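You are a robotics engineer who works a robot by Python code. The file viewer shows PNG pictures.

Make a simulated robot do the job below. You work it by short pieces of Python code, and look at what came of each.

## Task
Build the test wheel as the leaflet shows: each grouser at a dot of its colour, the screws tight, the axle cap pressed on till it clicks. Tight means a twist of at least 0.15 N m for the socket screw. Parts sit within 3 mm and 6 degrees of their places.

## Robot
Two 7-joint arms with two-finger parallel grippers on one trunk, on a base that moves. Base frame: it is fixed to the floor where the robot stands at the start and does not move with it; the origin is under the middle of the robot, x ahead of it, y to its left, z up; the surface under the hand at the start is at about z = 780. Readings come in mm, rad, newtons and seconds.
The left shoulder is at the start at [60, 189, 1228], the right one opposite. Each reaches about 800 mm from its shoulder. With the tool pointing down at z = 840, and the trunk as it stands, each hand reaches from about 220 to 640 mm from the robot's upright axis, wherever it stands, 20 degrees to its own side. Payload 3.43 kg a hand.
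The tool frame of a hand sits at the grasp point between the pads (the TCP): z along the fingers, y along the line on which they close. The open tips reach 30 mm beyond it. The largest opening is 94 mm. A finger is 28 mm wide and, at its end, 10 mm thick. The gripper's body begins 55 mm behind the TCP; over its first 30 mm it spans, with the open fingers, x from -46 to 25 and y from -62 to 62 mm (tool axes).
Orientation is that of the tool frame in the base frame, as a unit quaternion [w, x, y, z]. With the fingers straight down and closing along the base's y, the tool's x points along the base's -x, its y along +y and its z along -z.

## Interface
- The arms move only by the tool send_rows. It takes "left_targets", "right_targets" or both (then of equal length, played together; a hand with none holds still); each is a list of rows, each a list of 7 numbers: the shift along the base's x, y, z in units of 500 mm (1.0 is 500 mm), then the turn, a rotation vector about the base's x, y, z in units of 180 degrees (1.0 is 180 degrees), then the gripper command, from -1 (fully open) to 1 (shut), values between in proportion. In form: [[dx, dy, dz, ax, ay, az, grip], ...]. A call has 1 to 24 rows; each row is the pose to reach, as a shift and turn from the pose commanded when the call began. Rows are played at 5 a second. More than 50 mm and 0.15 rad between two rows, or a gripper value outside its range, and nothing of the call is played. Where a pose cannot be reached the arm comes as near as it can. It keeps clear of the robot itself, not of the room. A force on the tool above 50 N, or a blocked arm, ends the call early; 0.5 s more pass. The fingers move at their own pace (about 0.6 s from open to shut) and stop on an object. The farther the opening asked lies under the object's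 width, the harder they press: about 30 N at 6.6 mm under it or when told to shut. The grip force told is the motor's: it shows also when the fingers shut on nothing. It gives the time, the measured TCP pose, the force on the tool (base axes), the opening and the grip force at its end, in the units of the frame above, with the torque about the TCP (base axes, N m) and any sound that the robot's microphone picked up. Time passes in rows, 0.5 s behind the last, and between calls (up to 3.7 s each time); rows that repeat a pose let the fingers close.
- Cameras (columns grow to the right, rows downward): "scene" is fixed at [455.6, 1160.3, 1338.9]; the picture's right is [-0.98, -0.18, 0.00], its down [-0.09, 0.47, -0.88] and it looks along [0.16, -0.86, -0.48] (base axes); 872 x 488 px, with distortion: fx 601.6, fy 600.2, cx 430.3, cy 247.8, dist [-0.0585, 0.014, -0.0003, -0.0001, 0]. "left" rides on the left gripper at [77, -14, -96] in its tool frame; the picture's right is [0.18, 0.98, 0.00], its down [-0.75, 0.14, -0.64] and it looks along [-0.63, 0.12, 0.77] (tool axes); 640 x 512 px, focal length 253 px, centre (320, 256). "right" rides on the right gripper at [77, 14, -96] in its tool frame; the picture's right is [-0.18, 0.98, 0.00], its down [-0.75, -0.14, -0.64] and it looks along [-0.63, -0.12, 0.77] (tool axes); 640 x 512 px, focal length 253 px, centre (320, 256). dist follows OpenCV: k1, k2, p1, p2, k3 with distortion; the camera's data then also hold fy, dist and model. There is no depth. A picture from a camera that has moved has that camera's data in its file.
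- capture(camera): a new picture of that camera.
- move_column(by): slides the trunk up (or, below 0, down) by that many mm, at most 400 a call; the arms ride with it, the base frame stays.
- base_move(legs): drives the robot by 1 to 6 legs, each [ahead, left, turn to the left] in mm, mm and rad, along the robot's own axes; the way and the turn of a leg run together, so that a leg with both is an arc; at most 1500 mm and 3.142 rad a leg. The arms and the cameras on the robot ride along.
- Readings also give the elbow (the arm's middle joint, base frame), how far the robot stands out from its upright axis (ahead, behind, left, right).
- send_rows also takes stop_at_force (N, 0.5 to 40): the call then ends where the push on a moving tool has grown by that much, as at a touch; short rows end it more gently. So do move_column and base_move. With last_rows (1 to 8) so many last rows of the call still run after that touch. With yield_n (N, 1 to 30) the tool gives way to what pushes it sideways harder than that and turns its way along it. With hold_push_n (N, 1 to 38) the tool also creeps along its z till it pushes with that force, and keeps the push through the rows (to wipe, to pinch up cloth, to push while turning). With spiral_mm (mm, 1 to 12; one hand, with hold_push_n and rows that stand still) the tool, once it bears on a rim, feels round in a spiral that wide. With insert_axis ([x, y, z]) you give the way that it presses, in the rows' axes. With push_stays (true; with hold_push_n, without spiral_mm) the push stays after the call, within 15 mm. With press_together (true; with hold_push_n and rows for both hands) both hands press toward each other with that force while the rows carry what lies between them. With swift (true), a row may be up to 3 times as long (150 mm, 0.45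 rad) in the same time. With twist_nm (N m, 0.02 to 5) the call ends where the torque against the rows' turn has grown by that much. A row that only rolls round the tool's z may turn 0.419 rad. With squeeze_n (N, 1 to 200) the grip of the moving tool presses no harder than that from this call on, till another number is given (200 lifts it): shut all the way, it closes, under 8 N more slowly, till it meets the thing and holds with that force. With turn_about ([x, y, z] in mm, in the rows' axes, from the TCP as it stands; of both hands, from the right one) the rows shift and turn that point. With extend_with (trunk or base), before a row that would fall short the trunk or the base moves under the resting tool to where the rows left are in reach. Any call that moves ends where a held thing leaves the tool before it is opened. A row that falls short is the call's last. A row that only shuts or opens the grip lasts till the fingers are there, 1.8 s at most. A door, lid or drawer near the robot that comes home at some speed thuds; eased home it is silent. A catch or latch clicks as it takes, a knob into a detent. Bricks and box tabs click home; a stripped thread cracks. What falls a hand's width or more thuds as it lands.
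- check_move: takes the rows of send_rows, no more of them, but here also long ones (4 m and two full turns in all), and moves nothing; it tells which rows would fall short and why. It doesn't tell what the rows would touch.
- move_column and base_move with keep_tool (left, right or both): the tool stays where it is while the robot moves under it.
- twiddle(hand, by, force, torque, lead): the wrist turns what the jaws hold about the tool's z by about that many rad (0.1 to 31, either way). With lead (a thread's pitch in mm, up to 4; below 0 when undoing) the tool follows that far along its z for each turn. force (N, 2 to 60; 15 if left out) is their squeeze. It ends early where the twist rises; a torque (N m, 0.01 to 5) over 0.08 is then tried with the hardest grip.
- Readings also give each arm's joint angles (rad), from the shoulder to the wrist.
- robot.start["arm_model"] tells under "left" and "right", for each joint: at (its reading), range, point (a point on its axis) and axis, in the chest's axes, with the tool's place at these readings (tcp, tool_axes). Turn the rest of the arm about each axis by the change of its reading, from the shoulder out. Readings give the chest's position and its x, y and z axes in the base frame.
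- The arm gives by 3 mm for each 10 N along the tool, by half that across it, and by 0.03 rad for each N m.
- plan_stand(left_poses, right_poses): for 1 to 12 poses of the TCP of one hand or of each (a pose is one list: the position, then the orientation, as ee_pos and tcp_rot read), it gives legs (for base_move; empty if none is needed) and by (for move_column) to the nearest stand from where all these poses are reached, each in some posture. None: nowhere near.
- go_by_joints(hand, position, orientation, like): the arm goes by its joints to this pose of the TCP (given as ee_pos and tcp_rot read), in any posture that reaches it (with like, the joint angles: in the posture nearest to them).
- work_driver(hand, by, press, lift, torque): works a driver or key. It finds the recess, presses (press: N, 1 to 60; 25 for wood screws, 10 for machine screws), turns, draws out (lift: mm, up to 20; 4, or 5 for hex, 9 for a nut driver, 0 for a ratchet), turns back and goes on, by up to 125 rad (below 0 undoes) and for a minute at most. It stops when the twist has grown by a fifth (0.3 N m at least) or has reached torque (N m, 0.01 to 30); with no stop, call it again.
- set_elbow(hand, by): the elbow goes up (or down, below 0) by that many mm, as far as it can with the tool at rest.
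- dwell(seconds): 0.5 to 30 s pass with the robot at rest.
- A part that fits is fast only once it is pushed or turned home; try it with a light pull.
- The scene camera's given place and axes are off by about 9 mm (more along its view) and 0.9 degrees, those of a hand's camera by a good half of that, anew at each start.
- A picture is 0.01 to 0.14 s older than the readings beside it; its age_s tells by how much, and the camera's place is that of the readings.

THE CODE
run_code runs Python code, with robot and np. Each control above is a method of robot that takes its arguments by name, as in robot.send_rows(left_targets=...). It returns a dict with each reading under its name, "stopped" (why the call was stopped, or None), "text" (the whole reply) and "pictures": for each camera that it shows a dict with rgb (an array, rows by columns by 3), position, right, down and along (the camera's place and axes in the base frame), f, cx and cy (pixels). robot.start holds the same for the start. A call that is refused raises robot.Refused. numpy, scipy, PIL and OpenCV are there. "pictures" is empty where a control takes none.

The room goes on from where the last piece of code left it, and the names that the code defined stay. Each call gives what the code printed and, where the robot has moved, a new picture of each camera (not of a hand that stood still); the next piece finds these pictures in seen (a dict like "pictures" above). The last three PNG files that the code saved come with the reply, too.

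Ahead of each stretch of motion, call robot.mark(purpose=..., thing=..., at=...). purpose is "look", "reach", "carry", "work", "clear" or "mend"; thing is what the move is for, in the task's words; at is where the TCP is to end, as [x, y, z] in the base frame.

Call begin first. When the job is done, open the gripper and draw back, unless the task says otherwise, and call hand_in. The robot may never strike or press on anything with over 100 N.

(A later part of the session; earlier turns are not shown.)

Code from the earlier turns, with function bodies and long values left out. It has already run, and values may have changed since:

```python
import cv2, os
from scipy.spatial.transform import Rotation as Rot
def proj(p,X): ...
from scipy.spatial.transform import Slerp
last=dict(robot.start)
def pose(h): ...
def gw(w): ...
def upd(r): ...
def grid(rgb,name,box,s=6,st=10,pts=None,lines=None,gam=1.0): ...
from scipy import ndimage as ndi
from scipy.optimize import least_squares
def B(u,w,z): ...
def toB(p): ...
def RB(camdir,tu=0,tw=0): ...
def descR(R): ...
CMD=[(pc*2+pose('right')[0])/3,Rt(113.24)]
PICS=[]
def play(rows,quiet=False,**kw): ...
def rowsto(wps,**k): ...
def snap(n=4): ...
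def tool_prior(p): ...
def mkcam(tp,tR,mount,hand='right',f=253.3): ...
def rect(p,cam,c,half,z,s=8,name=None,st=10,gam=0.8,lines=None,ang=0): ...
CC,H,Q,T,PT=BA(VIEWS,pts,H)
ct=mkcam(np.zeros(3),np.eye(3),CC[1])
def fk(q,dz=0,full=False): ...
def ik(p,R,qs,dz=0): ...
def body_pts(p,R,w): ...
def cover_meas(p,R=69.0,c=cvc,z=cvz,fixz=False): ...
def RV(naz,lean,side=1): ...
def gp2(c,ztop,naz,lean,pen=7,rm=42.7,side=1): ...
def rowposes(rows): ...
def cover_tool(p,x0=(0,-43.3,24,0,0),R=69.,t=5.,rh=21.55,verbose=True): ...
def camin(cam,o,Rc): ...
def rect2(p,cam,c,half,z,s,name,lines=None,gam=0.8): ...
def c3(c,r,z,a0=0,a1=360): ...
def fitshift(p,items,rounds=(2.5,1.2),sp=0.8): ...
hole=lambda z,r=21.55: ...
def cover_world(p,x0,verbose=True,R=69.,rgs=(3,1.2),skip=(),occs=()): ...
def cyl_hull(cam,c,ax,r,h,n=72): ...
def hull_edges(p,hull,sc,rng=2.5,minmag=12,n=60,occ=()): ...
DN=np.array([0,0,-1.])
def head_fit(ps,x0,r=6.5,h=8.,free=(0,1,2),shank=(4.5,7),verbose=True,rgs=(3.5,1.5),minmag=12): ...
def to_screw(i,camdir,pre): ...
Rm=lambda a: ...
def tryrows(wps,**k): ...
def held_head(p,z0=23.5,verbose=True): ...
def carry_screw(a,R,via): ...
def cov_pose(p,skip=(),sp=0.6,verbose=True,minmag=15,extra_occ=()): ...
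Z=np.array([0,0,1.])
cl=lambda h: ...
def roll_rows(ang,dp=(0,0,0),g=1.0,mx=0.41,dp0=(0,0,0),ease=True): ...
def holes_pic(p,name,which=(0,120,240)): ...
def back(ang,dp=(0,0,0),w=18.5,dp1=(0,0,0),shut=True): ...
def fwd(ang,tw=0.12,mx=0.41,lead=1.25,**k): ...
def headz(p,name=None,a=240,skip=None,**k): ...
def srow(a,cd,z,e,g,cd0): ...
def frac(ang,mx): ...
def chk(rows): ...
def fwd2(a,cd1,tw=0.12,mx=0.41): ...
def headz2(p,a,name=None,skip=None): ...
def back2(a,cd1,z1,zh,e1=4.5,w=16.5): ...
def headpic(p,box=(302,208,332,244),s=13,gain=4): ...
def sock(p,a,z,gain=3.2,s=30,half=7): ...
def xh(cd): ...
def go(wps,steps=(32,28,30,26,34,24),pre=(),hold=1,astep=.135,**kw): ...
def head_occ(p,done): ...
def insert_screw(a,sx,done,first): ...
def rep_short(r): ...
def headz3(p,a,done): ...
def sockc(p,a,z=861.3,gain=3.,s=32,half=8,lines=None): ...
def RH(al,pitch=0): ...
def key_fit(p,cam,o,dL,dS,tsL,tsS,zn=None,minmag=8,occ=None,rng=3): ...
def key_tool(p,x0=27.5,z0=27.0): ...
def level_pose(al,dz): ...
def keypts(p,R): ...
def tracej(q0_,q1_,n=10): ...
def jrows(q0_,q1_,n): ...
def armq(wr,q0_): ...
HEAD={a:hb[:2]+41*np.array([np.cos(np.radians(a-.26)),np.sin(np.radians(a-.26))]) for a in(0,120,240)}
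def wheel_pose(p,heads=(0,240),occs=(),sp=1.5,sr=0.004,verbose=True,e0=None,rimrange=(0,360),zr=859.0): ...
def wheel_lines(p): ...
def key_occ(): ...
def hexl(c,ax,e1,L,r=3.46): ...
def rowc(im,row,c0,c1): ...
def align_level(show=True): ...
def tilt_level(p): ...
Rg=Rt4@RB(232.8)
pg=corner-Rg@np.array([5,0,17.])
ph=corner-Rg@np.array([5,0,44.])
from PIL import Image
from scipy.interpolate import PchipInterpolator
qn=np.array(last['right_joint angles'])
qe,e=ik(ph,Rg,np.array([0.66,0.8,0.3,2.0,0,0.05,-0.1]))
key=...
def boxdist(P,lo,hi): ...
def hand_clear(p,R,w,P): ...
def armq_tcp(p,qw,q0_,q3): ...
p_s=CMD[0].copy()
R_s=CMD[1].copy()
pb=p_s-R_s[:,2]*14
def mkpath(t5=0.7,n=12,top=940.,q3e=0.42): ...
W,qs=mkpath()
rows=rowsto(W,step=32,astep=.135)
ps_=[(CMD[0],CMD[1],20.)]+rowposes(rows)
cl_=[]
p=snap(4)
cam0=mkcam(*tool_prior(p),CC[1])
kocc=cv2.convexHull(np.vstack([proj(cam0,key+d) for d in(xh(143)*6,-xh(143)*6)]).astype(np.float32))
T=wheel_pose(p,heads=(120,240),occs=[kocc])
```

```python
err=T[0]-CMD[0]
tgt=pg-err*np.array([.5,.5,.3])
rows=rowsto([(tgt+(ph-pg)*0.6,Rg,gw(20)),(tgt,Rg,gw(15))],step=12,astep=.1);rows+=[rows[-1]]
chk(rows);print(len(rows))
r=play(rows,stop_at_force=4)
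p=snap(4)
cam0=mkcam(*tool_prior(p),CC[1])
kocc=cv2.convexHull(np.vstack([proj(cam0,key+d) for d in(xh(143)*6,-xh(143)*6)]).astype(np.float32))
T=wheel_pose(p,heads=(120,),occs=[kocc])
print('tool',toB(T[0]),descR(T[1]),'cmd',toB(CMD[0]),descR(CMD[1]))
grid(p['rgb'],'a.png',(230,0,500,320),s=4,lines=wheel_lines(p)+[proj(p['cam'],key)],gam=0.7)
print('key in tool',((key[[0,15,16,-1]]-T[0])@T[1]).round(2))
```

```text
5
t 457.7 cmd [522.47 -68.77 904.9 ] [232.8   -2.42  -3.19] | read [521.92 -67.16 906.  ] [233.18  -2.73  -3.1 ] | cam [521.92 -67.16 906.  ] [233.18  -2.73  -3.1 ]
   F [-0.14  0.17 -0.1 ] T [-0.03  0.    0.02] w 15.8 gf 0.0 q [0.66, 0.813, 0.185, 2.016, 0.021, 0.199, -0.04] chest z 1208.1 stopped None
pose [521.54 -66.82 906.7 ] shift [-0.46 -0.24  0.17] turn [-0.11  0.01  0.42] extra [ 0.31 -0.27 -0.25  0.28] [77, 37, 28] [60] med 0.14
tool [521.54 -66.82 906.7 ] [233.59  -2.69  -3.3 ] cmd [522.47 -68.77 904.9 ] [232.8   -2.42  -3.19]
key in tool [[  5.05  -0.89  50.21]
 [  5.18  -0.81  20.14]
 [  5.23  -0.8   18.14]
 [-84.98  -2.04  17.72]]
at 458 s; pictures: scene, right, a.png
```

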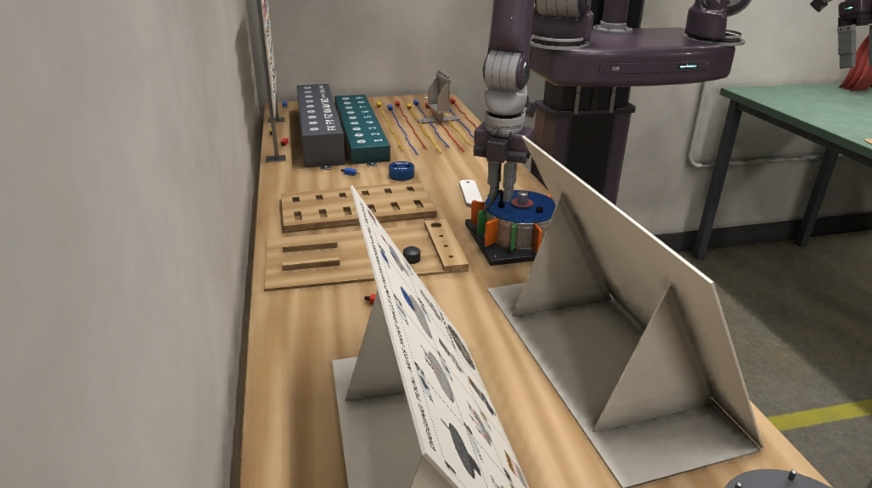

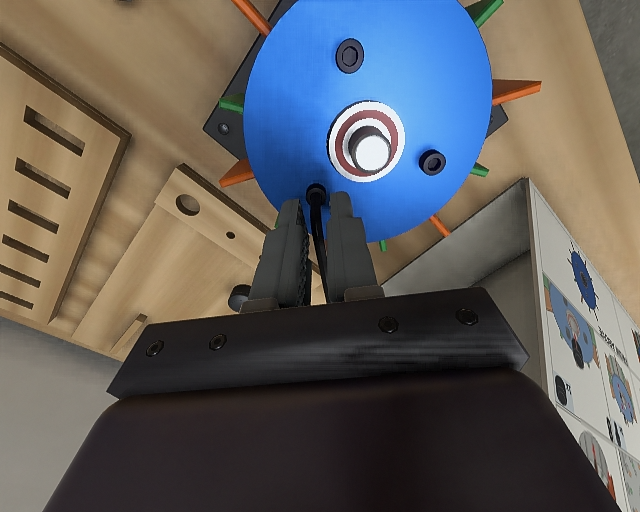

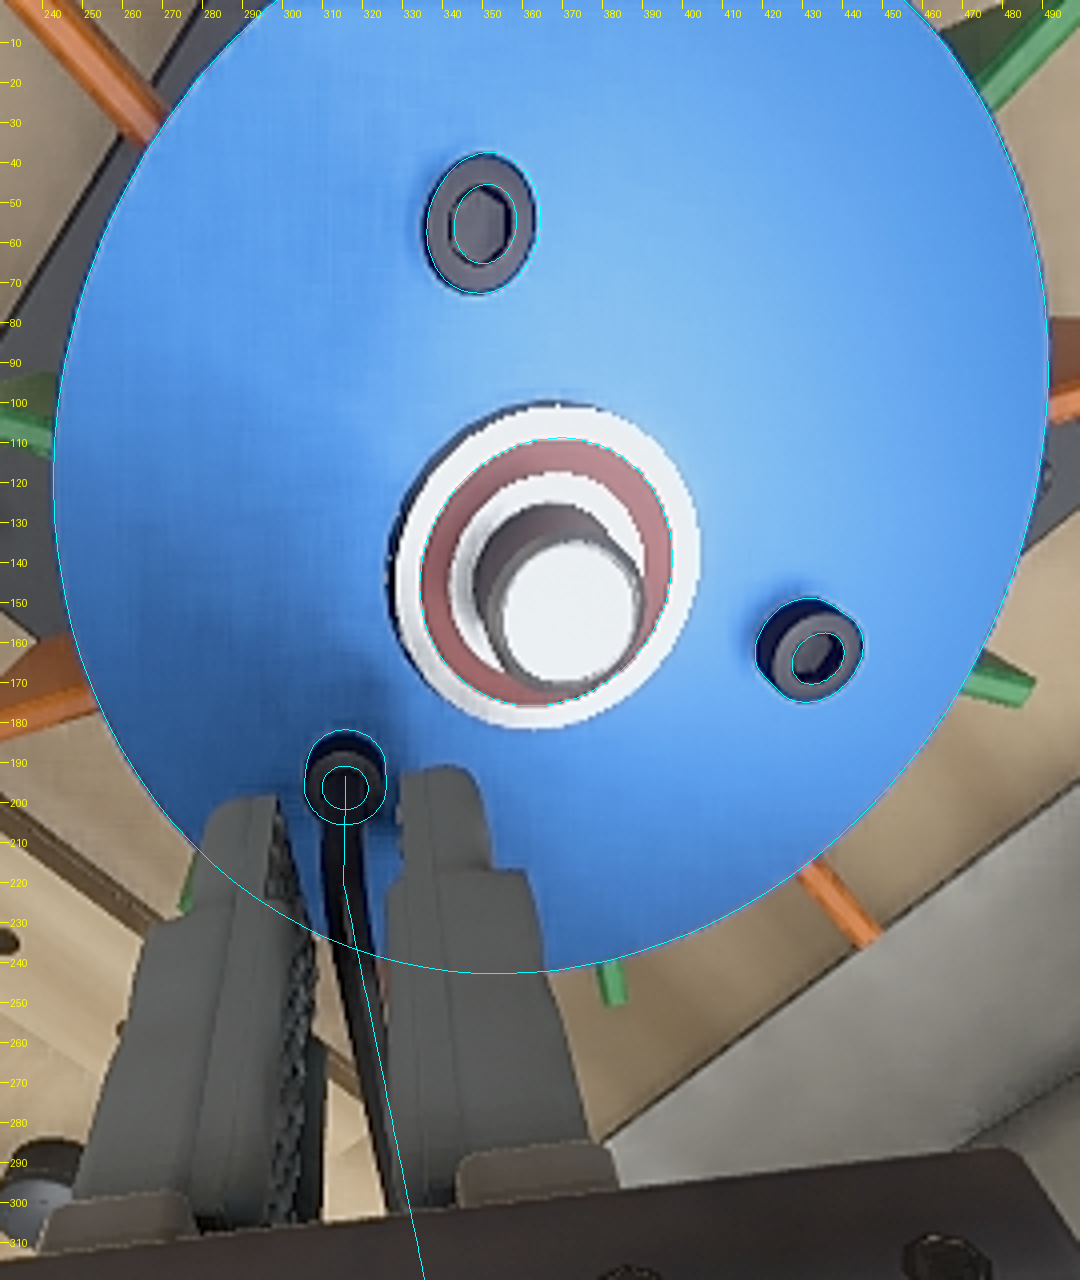

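```python
d=(-0.8*CMD[1][:,1]-0.2*Z)/500
rows=[[*d,0,0,0,gw(9)],[*d,0,0,0,1.0],[*d,0,0,0,1.0]]
r=play(rows,squeeze_n=200)
r=upd(robot.dwell(seconds=0.5));print(toB(r['right_mean force']),toB(r['right_ft_torque']),r['right_width'],r['right_grasp_force'])
p=snap(4)
cam0=mkcam(*tool_prior(p),CC[1])
kocc=cv2.convexHull(np.vstack([proj(cam0,key+d) for d in(xh(143)*6,-xh(143)*6)]).astype(np.float32))
T=wheel_pose(p,heads=(120,),occs=[kocc])
print('tool',toB(T[0]),descR(T[1]),'cmd',toB(CMD[0]),descR(CMD[1]))
grid(p['rgb'],'a.png',(270,150,370,250),s=10,lines=wheel_lines(p)+[proj(p['cam'],key)],gam=0.55)
print('key in tool',((key[[0,15,16,-1]]-T[0])@T[1]).round(2))
```

```text
t 458.9 cmd [523.11 -69.25 904.7 ] [232.8   -2.42  -3.19] | read [522.   -67.74 905.6 ] [233.09  -2.82  -3.24] | cam [522.   -67.74 905.6 ] [233.09  -2.82  -3.24]
   F [ 0.13 -0.71 -0.3 ] T [-0.04  0.03  0.01] w 5.5 gf 30.1 q [0.66, 0.815, 0.185, 2.012, 0.016, 0.204, -0.037] chest z 1208.1 stopped None
[-0.51 -1.76 -0.46] [-0.02  0.04  0.  ] 5.5 30.1
pose [521.72 -67.41 906.36] shift [-0.03  0.11  0.13] turn [-0.27 -0.    0.33] extra [ 0.27 -0.25 -0.21  0.39] [81, 37, 28] [60] med 0.12
tool [521.72 -67.41 906.36] [233.5   -2.81  -3.54] cmd [523.11 -69.25 904.7 ] [232.8   -2.42  -3.19]
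key in tool [[  4.47  -0.36  49.87]
 [  4.74  -0.3   19.8 ]
 [  4.8   -0.3   17.8 ]
 [-85.41  -1.4   16.95]]
at 459 s; pictures: scene, right, a.png
```

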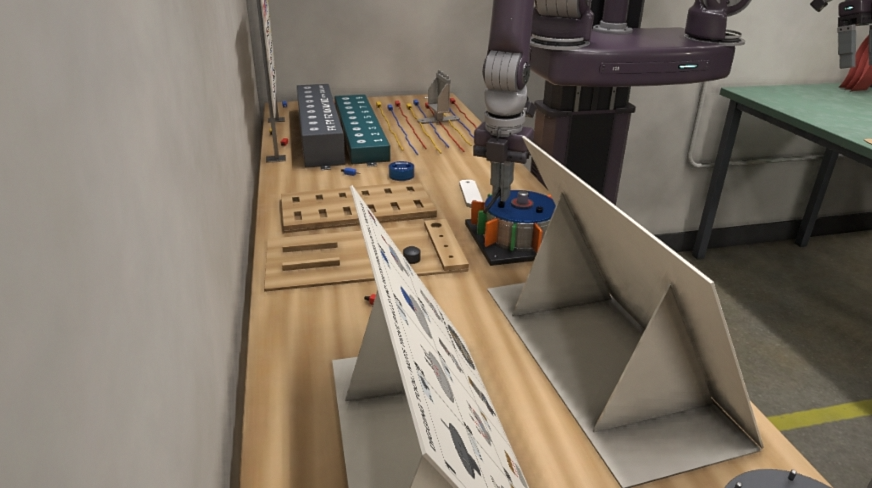

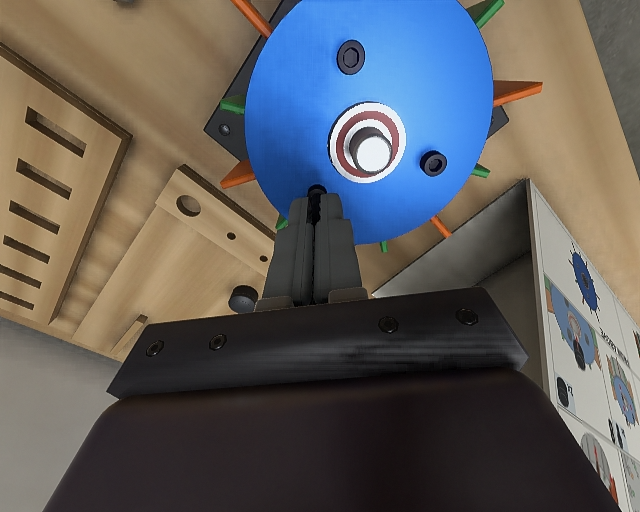

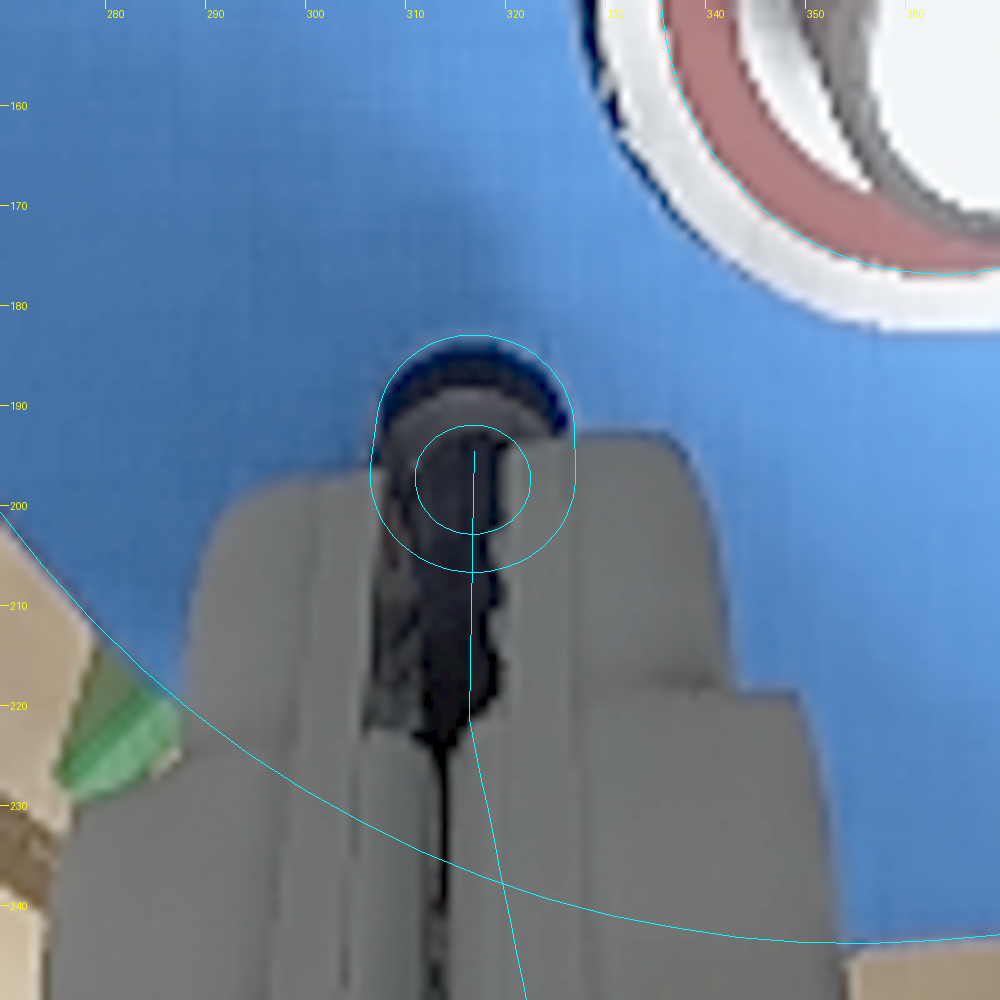

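```python
KT=np.array([4.5,0,47.5])
def about(Rn,dp=(0,0,0),kt=None):
    kt=KT if kt is None else kt
    P_=CMD[0]+CMD[1]@kt+np.array(dp);return P_-Rn@kt
def arc_rows(Rn,fr,dp=(0,0,0),g=1.0,kt=None):
    rv=Rot.from_matrix(Rn@CMD[1].T).as_rotvec();rows=[]
    for f in fr:
        R_=Rot.from_rotvec(rv*f).as_matrix()@CMD[1];rows.append([*((about(R_,np.array(dp)*f,kt)-CMD[0])/500),*(rv*f/np.pi),g])
    return rows
Rn=RB(232.8)
robot.mark(purpose='work',thing='socket screw (tighten with the hex key)',at=about(Rn).tolist())
rows=arc_rows(Rn,[.25,.65,1,1,1],dp=B(0.1,0.25,0));chk(rows)
r=play(rows);print(toB(r['right_mean force']))
def look_key(heads=(120,),a=0,name='a.png'):
    p=snap(4);T=wheel_pose(p,heads=heads)
    kt=(B(*HEAD[a],859)-T[0])@T[1]
    print('tool',toB(T[0]),descR(T[1]),'cmd',toB(CMD[0]),descR(CMD[1]),'socket in tool',kt.round(2))
    return p,T,kt
p,T,kt=look_key()
```

```text
t 461.2 cmd [521.21 -71.63 905.13] [232.8  -0.   -0. ] | read [519.21 -69.91 905.3 ] [233.16  -0.44  -0.12] | cam [519.21 -69.91 905.3 ] [233.16  -0.44  -0.12]
   F [-1.95  1.28  0.9 ] T [0.05 0.14 0.01] w 5.5 gf 29.8 q [0.663, 0.782, 0.215, 2.066, 0.047, 0.082, -0.068] chest z 1208.2 stopped None
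[-1.    0.02  0.07]
pose [519.98 -70.29 906.21] shift [ 1.14 -0.39  0.58] turn [-0.06 -0.15  0.44] extra [ 0.4  -0.13 -0.21  0.21] [80, 35, 28] [60] med 0.14
tool [519.98 -70.29 906.21] [233.52  -0.3   -0.21] cmd [521.21 -71.63 905.13] [232.8  -0.   -0. ] socket in tool [ 4.75 -0.   47.24]
at 461 s; pictures: scene, right
```

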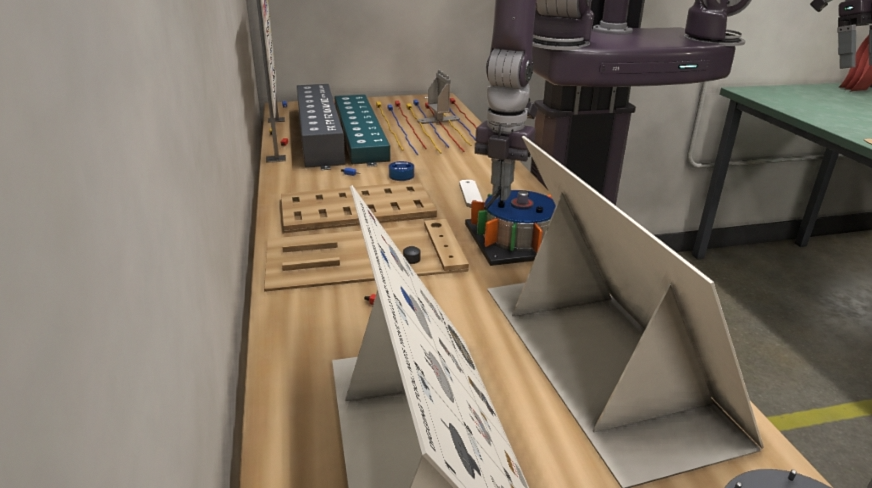

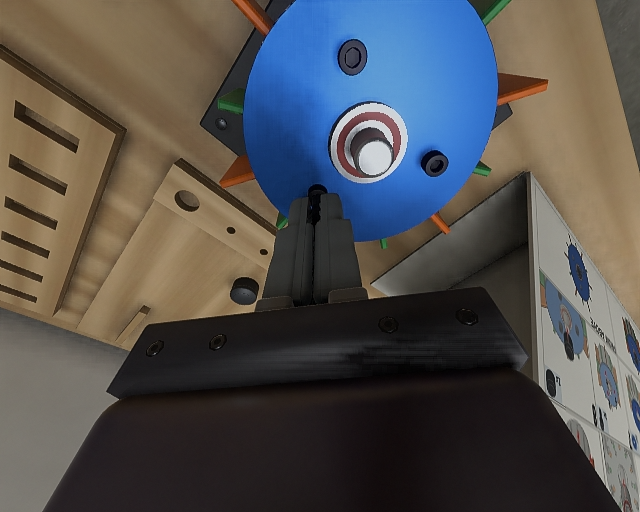

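```python
KT=np.array([4.7,0,47.3])
def tighten(tw=0.3,step=0.03,n=24):
    p0,R0_=CMD[0].copy(),CMD[1].copy();rd0=pose('right');t0=last['time_s']
    Rn=Rot.from_rotvec([0,0,-step*n]).as_matrix()@CMD[1]
    rows=arc_rows(Rn,np.arange(1,n+1)/n);chk(rows)
    r=play(rows,twist_nm=tw)
    ang=Rot.from_matrix(pose('right')[1]@rd0[1].T).as_rotvec()[2]
    print('turned %.1f deg in %.1f s'%(np.degrees(ang),last['time_s']-t0))
    return r,p0,R0_,rd0,ang
r,p0_,R0__,rd0,ang=tighten()
```

```text
t 463.5 cmd [522.97 -74.43 905.13] [191.55  -0.     0.  ] | read [520.15 -71.52 905.2 ] [222.57   0.04  -0.23] | cam [520.15 -71.52 905.2 ] [222.57   0.04  -0.23]
   F [-0.81  1.66  0.1 ] T [ 0.   -0.04  0.1 ] w 5.5 gf 30.0 q [0.661, 0.78, 0.216, 2.07, -0.007, 0.075, 0.171] chest z 1208.1 stopped stopped in row 8 (right hand): the torque grew by the amount asked; the commanded pose is now the measured one
  >> stopped in row 8 (right hand): the torque grew by the amount asked; the commanded pose is now the measured one
turned -10.6 deg in 2.3 s
at 463 s; pictures: scene, right
```

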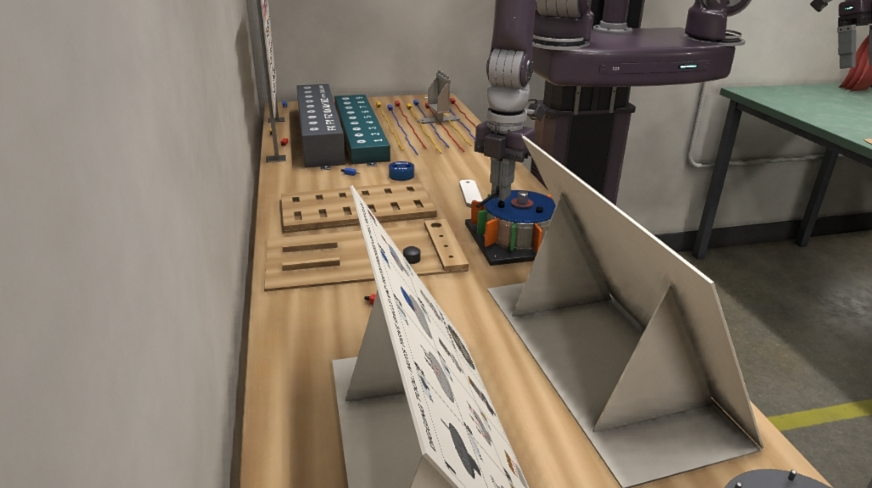

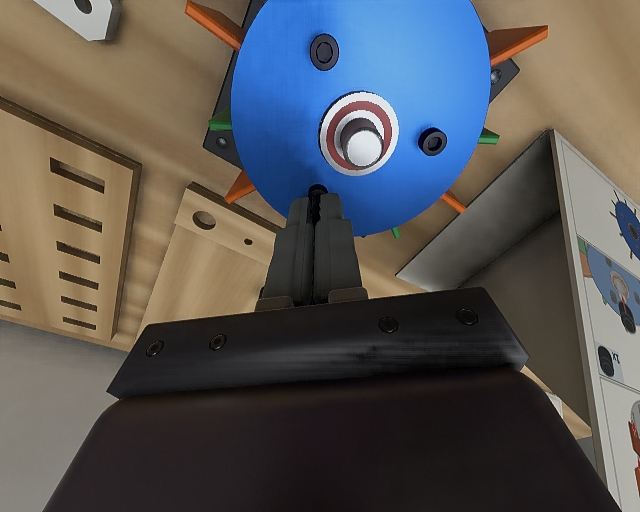

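```python
def rebase(): CMD[0],CMD[1]=pose('right')[0].copy(),pose('right')[1].copy()
rebase()
p,T,kt=look_key()
def holdtw(deg,hold=2):
    Rn=Rot.from_rotvec([0,0,-np.radians(deg)]).as_matrix()@CMD[1]
    rows=arc_rows(Rn,[.5,1]+[1]*hold);r=play(rows)
    tz=[robot.capture(camera='scene')['right_ft_torque'][2] for _ in range(1)] if False else None
    print('mean F',toB(r['right_mean force']),'T',r['right_ft_torque']);return r
r=holdtw(1.5)
c=robot.capture(camera='right');print([k for k in c.keys()]);print(c.get('right_ft_torque'))
```

```text
pose [520.37 -70.86 906.48] shift [ 0.22 -0.1   0.28] turn [-0.03 -0.06  0.42] extra [ 0.45 -0.14 -0.05  0.31] [76, 35, 27] [60] med 0.12
tool [520.37 -70.86 906.48] [223.01   0.05  -0.23] cmd [520.15 -71.52 905.2 ] [222.57   0.04  -0.23] socket in tool [ 4.77  0.02 47.49]
t 464.3 cmd [520.24 -71.61 905.2 ] [221.07   0.03  -0.23] | read [520.11 -71.61 905.2 ] [221.64   0.04  -0.23] | cam [520.11 -71.61 905.2 ] [221.64   0.04  -0.23]
   F [-0.27  0.88  2.8 ] T [-0.02 -0.08  0.3 ] w 5.5 gf 30.1 q [0.661, 0.78, 0.218, 2.068, -0.035, 0.077, 0.215] chest z 1208.2 stopped None
mean F [-0.26  1.26  2.04] T [0.01, -0.08, 0.3]
['stopped', 'text', 'taken', 'pictures']
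None
at 464 s; pictures: scene
```

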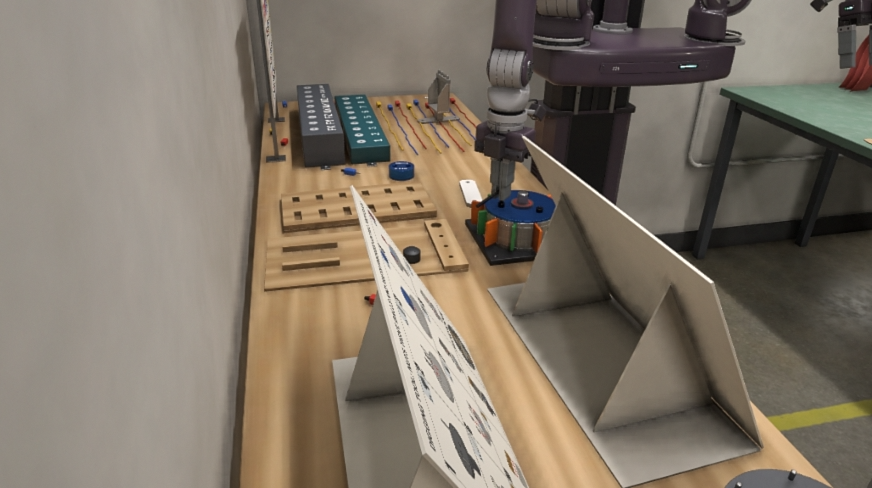

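```python
sel=[q for q in PICS[-5:] if 'cam' in q]
def sock_view(q,a,s=24,half=7.5,gain=2.5):
    im=rect(q,q['cam'],HEAD[a],half,861.3+q['v'][9]*0,s=s,st=2,gam=1.0);v=np.asarray(im).astype(float)
    return np.clip(255*(v*gain/255)**0.9,0,255).astype(np.uint8)
Image.fromarray(np.vstack([np.hstack([sock_view(q,a) for q in sel]) for a in(240,120)])).save('a.png');print(len(sel))
```

```text
5
at 464 s; pictures: a.png
```

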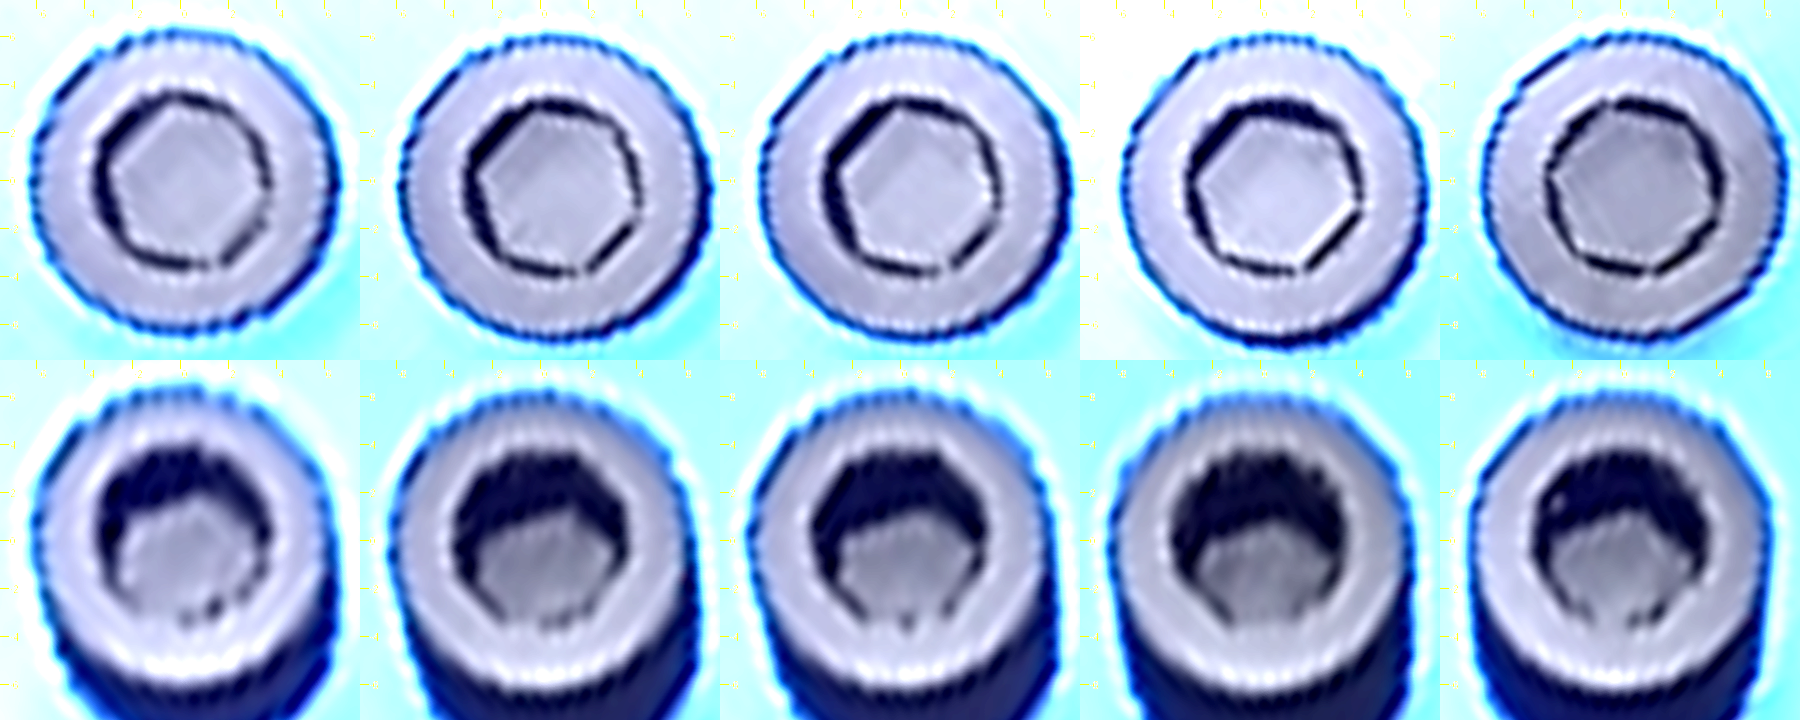

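```python
def hexang(q,a,mask,s=24,half=7.5):
    v=np.asarray(rect(q,q['cam'],HEAD[a],half,861.3,s=s,st=100,gam=1.0)).astype(float)[...,:2].mean(2)
    gy,gx=np.gradient(ndi.gaussian_filter(v,6));gy=-gy;n=v.shape[0];g=(np.arange(n)+.5)/s-half;U,W=np.meshgrid(g,-g)
    m=mask(U,W);th=np.arctan2(gy,gx);w=(gx**2+gy**2)[m];zc=(w*np.exp(6j*th[m])).sum()/w.sum()
    return round((np.degrees(np.angle(zc))/6+30)%60,1),round(abs(zc),2)
print([hexang(q,240,lambda U,W:np.hypot(U-.2,W+.2)<3.3) for q in sel])
print([hexang(q,120,lambda U,W:np.hypot(U,W-.2)<2.6) for q in sel])
print([hexang(q,120,lambda U,W:np.hypot(U,W+.3)<3.0) for q in sel])
```

```text
[(np.float64(46.4), np.float64(0.72)), (np.float64(47.7), np.float64(0.68)), (np.float64(46.2), np.float64(0.75)), (np.float64(47.6), np.float64(0.63)), (np.float64(47.8), np.float64(0.6))]
[(np.float64(16.3), np.float64(0.49)), (np.float64(20.7), np.float64(0.48)), (np.float64(20.3), np.float64(0.56)), (np.float64(19.1), np.float64(0.42)), (np.float64(20.4), np.float64(0.56))]
[(np.float64(15.9), np.float64(0.42)), (np.float64(20.4), np.float64(0.48)), (np.float64(19.2), np.float64(0.54)), (np.float64(18.4), np.float64(0.38)), (np.float64(20.3), np.float64(0.44))]
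at 464 s; pictures: none, as the robot has not moved
```

```python
KTIP=np.array([4.76,0,49.7])
def keypose(a,cd,ztip,off=(1.0,-1.2,-1.2),tu=0.3,tw=0.15):
    R_=RB(cd,tu,tw);return B(*HEAD[a],ztip)-RB(cd+0.6)@KTIP+B(*off),R_
pt,Rt_=keypose(240,226.5,864.0)
Rb_=Rot.from_rotvec([0,0,np.radians(3.8)]).as_matrix()@CMD[1];pb_=about(Rb_)
pre=arc_rows(Rb_,[1])
mid=(pb_+pt)/2+xh(300)*6;mid[2]=921
wp=[(pb_,Rb_),(pb_+Z*7,Rb_),(pb_+Z*13+xh(230)*4,Rb_),(mid,None),(pt+Z*6+xh(20)*4,Rt_),(pt,Rt_)]
def wprows(wp,g=1.0):
    rows=[];Rl=CMD[1]
    for p_,R_ in wp:
        Rl=Rl if R_ is None else R_;rows.append([*((p_-CMD[0])/500),*(Rot.from_matrix(Rl@CMD[1].T).as_rotvec()/np.pi),g])
    return rows
Rm=Slerp([0,1],Rot.from_matrix([Rb_,Rt_]))([.3,.7]).as_matrix()
m1=pb_+(pt-pb_)*.3+xh(300)*5;m1[2]=921;m2=pb_+(pt-pb_)*.68+xh(300)*5;m2[2]=921
wp=[(pb_,Rb_),(pb_+Z*3,Rb_),(pb_+Z*8,Rb_),(pb_+Z*13+xh(225)*4,Rb_),(m1,Rm[0]),(m2,Rm[1]),(pt+Z*5+xh(20)*6,Rt_),(pt+Z*2,Rt_),(pt,Rt_),(pt,Rt_)]
rows=wprows(wp);chk(rows)
robot.mark(purpose='carry',thing='hex key to the second socket screw',at=pt.tolist())
r=play(rows)
p,T,kt=look_key(heads=(0,120),a=240)
grid(p['rgb'],'a.png',(270,150,370,250),s=10,lines=wheel_lines(p),gam=0.55)
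grid(p['rgb'],'b.png',(200,0,560,300),s=3,lines=wheel_lines(p),gam=0.8)
```

```text
t 466.4 cmd [ 459.49 -107.23  912.5 ] [226.5    0.3    0.15] | read [ 458.83 -106.59  912.3 ] [226.29   0.11   0.02] | cam [ 458.83 -106.59  912.3 ] [226.29   0.11   0.02]
   F [0.11 0.5  0.1 ] T [-0.04 -0.06  0.  ] w 5.5 gf 29.9 q [0.56, 0.654, 0.351, 2.246, -0.003, -0.11, 0.202] chest z 1208.1 stopped None
pose [ 459.58 -106.47  912.46] shift [ 0.78 -0.04 -0.05] turn [-0.14 -0.07  0.27] extra [ 0.39 -0.08 -0.17  0.01] [78, 4, 0] [0, 60] med 0.13
tool [ 459.58 -106.47  912.46] [226.6    0.12  -0.09] cmd [ 459.49 -107.23  912.5 ] [226.5    0.3    0.15] socket in tool [ 5.2   1.19 53.46]
at 466 s; pictures: scene, right, a.png, b.png
```

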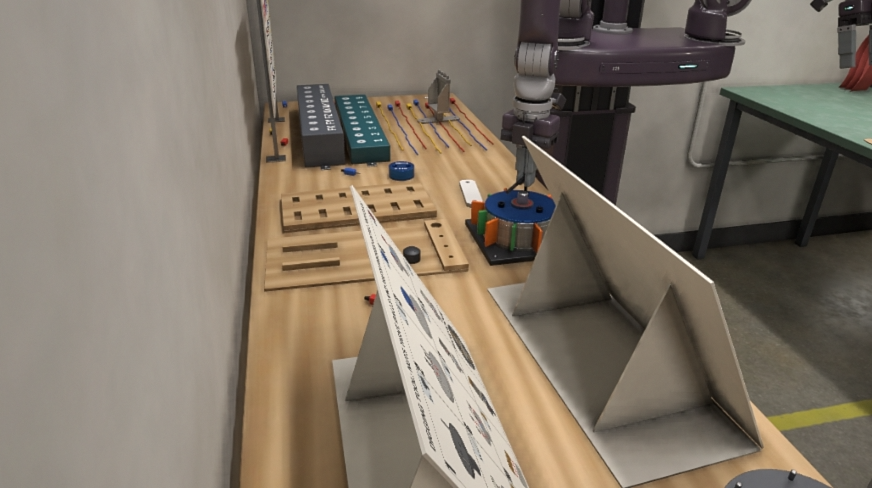

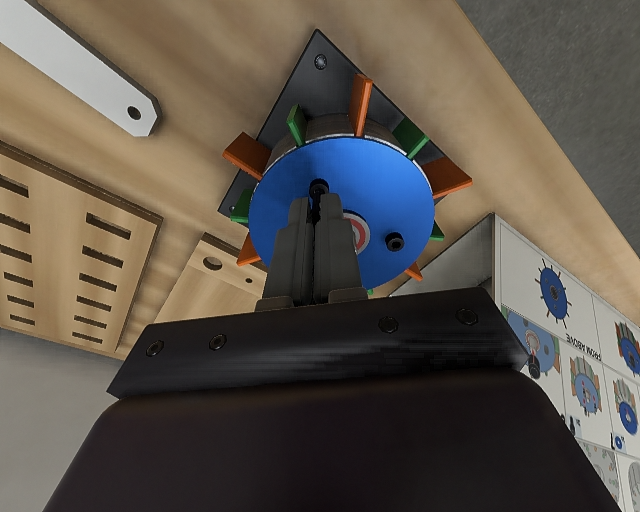

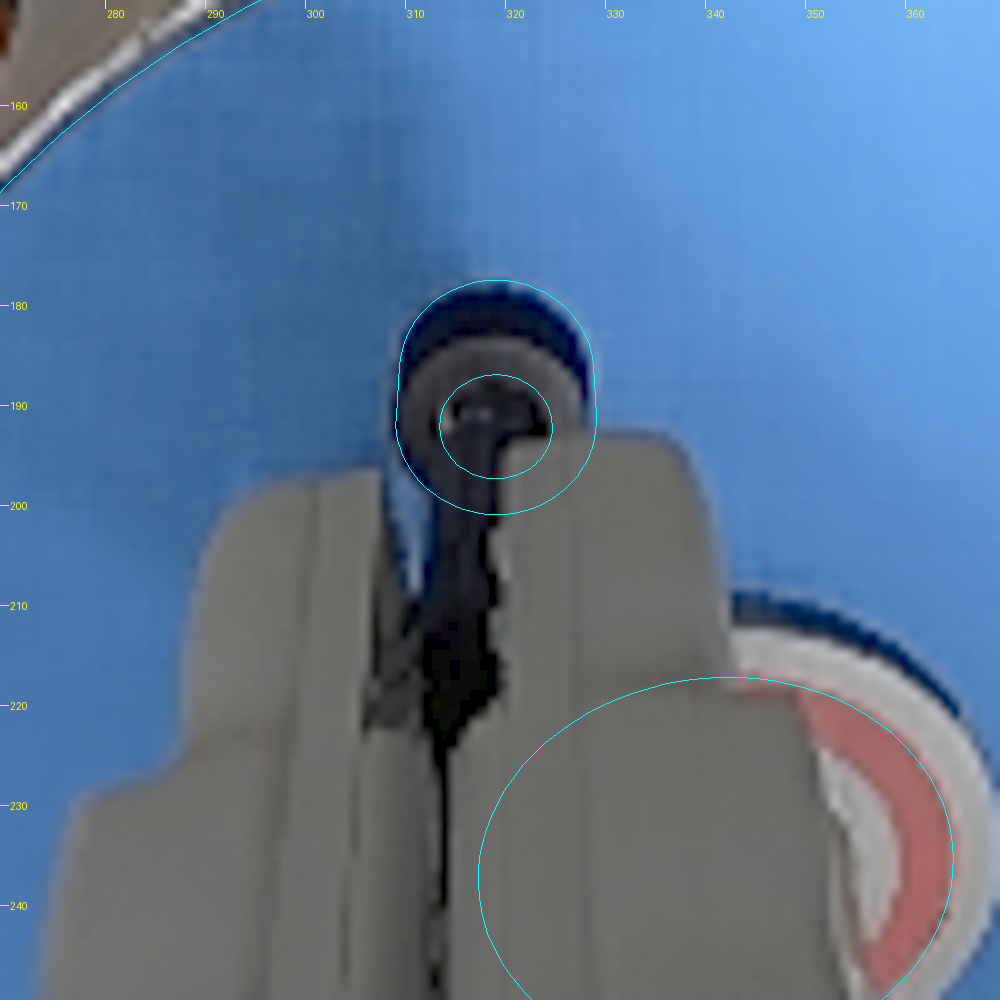

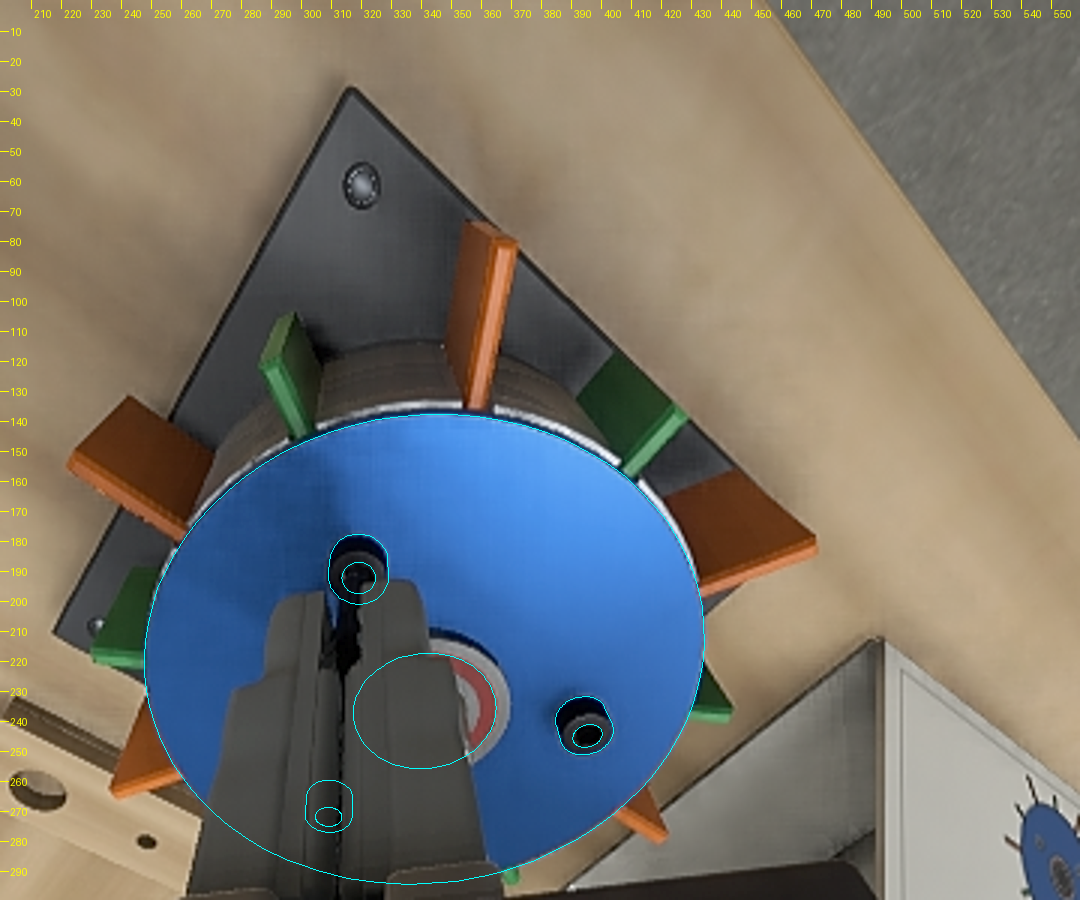

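```python
def head_in_tool(q,a):
    T_=q['T'];c0=B(*HEAD[a],861.3+0.3);bb=q['rgb'][...,2].astype(float)
    occ=[np.array([[280,195.5],[309,193.5],[309,191],[345,190],[350,260],[280,260]],np.float32)[:,None]]
    v=np.zeros(2)
    cen=lambda v:c0+T_[1][:,0]*v[0]+T_[1][:,1]*v[1]
    for rg in(2.5,1.5):
        e=hull_edges(q,cyl_hull(q['cam'],cen(v),DN,6.42,8.2),bb,rng=rg,minmag=10,n=120,occ=occ)
        f=lambda v:np.array([cv2.pointPolygonTest(cyl_hull(q['cam'],cen(v),DN,6.42,8.2),tuple(map(float,u)),True) for u in e])
        s=least_squares(f,v,jac=lambda v:np.array([(f(v+d)-f(v-d))/.1 for d in .05*np.eye(2)]).T,loss='soft_l1',f_scale=.3);v=s.x
    t=(cen(v)-T_[0])@T_[1];print('head top in tool',t.round(2),'resid shift',v.round(2),len(e),round(np.median(abs(s.fun)),2));return t
refs=[head_in_tool(q,0) for q in PICS[-3:-1]]
now=head_in_tool(PICS[-1],240)
```

```text
head top in tool [ 4.27 -0.26 44.64] resid shift [-0.49 -0.27] 41 0.06
head top in tool [ 4.14 -0.13 44.89] resid shift [-0.63 -0.15] 39 0.06
head top in tool [ 5.07  0.86 50.86] resid shift [-0.13 -0.32] 59 0.09
at 466 s; pictures: none, as the robot has not moved
```

```python
REF=np.mean(refs,0)
print(proj(ct,[[4.2+3.46,-.2,49.4],[4.2+1.73,-3.2,49.4],[4.2+1.73,2.8,49.4]]))
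def nudge(t,dz,gain=1.0):
    d=CMD[1][:,:2]@((t-REF)[:2]*gain);d[2]=dz;print('nudge',toB(d))
    return play([[*(d/500),0,0,0,1.0]]*2)
r=nudge(now,-0.6,0.95)
p,T,kt=look_key(heads=(120,),a=240);now=head_in_tool(p,240)
grid(p['rgb'],'a.png',(295,170,340,215),s=20,gam=0.5)
```

```text
[[316.24 190.32]
 [312.1  193.6 ]
 [321.41 192.05]]
nudge [-1.3  0.1 -0.6]
t 466.9 cmd [ 458.19 -107.13  911.9 ] [226.5    0.3    0.15] | read [ 458.56 -105.71  912.  ] [226.29   0.11   0.02] | cam [ 458.56 -105.71  912.  ] [226.29   0.11   0.02]
   F [ 0.43  0.25 -0.2 ] T [-0.03  0.01 -0.01] w 5.5 gf 30.2 q [0.557, 0.654, 0.353, 2.246, -0.002, -0.115, 0.204] chest z 1208.1 stopped None
pose [ 458.08 -106.27  911.61] shift [-0.04 -0.56 -1.02] turn [-0.14 -0.24 -0.05] extra [ 0.23 -0.13 -0.    0.03] [79, 0, 0] [60] med 0.11
tool [ 458.08 -106.27  911.61] [226.3    0.29  -0.08] cmd [ 458.19 -107.13  911.9 ] [226.5    0.3    0.15] socket in tool [ 4.43  0.05 52.6 ]
head top in tool [ 4.48  0.15 50.  ] resid shift [0.06 0.12] 53 0.08
at 467 s; pictures: scene, a.png
```

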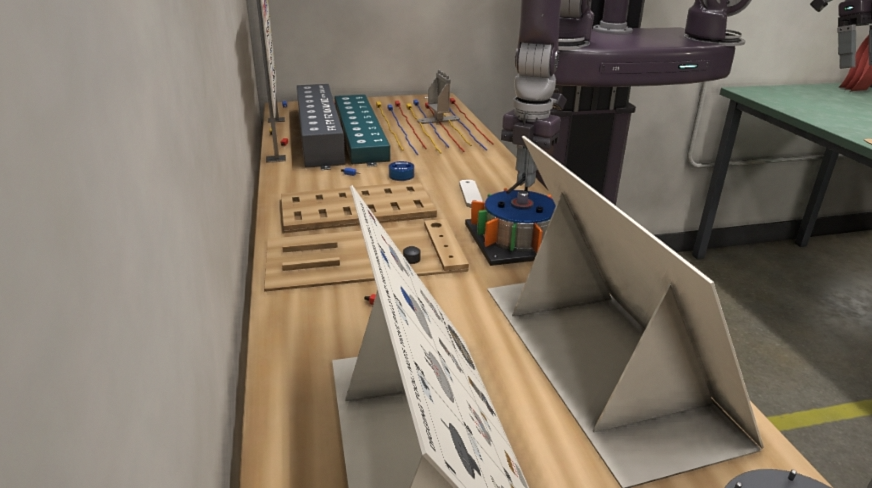

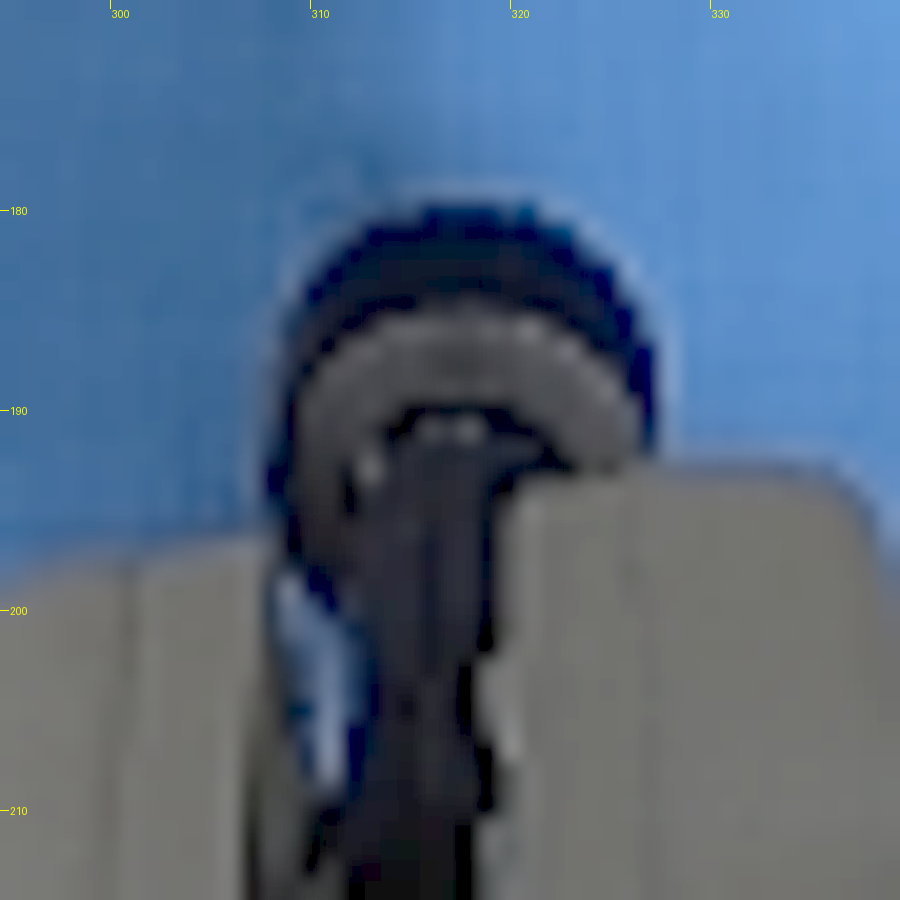

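```python
robot.mark(purpose='work',thing='socket screw (tighten with the hex key)',at=(CMD[0]-Z*5.3).tolist())
def insert(dxy=(0,0),depth=5.6,n=5,f=3.0):
    d=CMD[1][:,:2]@np.array(dxy);d[2]=0;p0=CMD[0].copy();z0=pose('right')[0][2]
    rows=[[*((d-Z*depth*(i+1)/n)/500),0,0,0,1.0] for i in range(n)];rows+=[rows[-1]]
    r=play(rows,stop_at_force=f);print('sank',round(z0-pose('right')[0][2],2));return r
r=insert((0.25,0.1))
p,T,kt=look_key(heads=(120,),a=240);now=head_in_tool(p,240)
grid(p['rgb'],'a.png',(295,170,340,215),s=20,gam=0.5)
```

```text
t 468.4 cmd [ 457.95 -107.24  906.3 ] [226.5    0.3    0.15] | read [ 457.41 -106.85  910.4 ] [226.29   0.09   0.14] | cam [ 457.41 -106.85  910.4 ] [226.29   0.09   0.14]
   F [-0.71  0.63  0.1 ] T [ 0.01 -0.01  0.  ] w 5.5 gf 30.0 q [0.559, 0.66, 0.356, 2.244, -0.005, -0.122, 0.208] chest z 1208.1 stopped stopped in row 5 (right hand): the force on the tool changed by as much as was asked; the commanded pose now lies on the row's line, as far along as the tool got
  >> stopped in row 5 (right hand): the force on the tool changed by as much as was asked; the commanded pose now lies on the row's line, as far along as the tool got
sank 1.6
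pose [ 458.35 -106.85  910.31] shift [ 0.67 -0.02 -0.95] turn [-0.21  0.07 -0.03] extra [ 0.29 -0.15  0.01  0.02] [75, 1, 0] [60] med 0.12
tool [ 458.35 -106.85  910.31] [226.3    0.02  -0.08] cmd [ 457.95 -107.24  906.3 ] [226.5    0.3    0.15] socket in tool [ 4.03  0.46 51.31]
head top in tool [ 4.06  0.4  48.71] resid shift [ 0.03 -0.06] 47 0.08
at 468 s; pictures: scene, a.png
```

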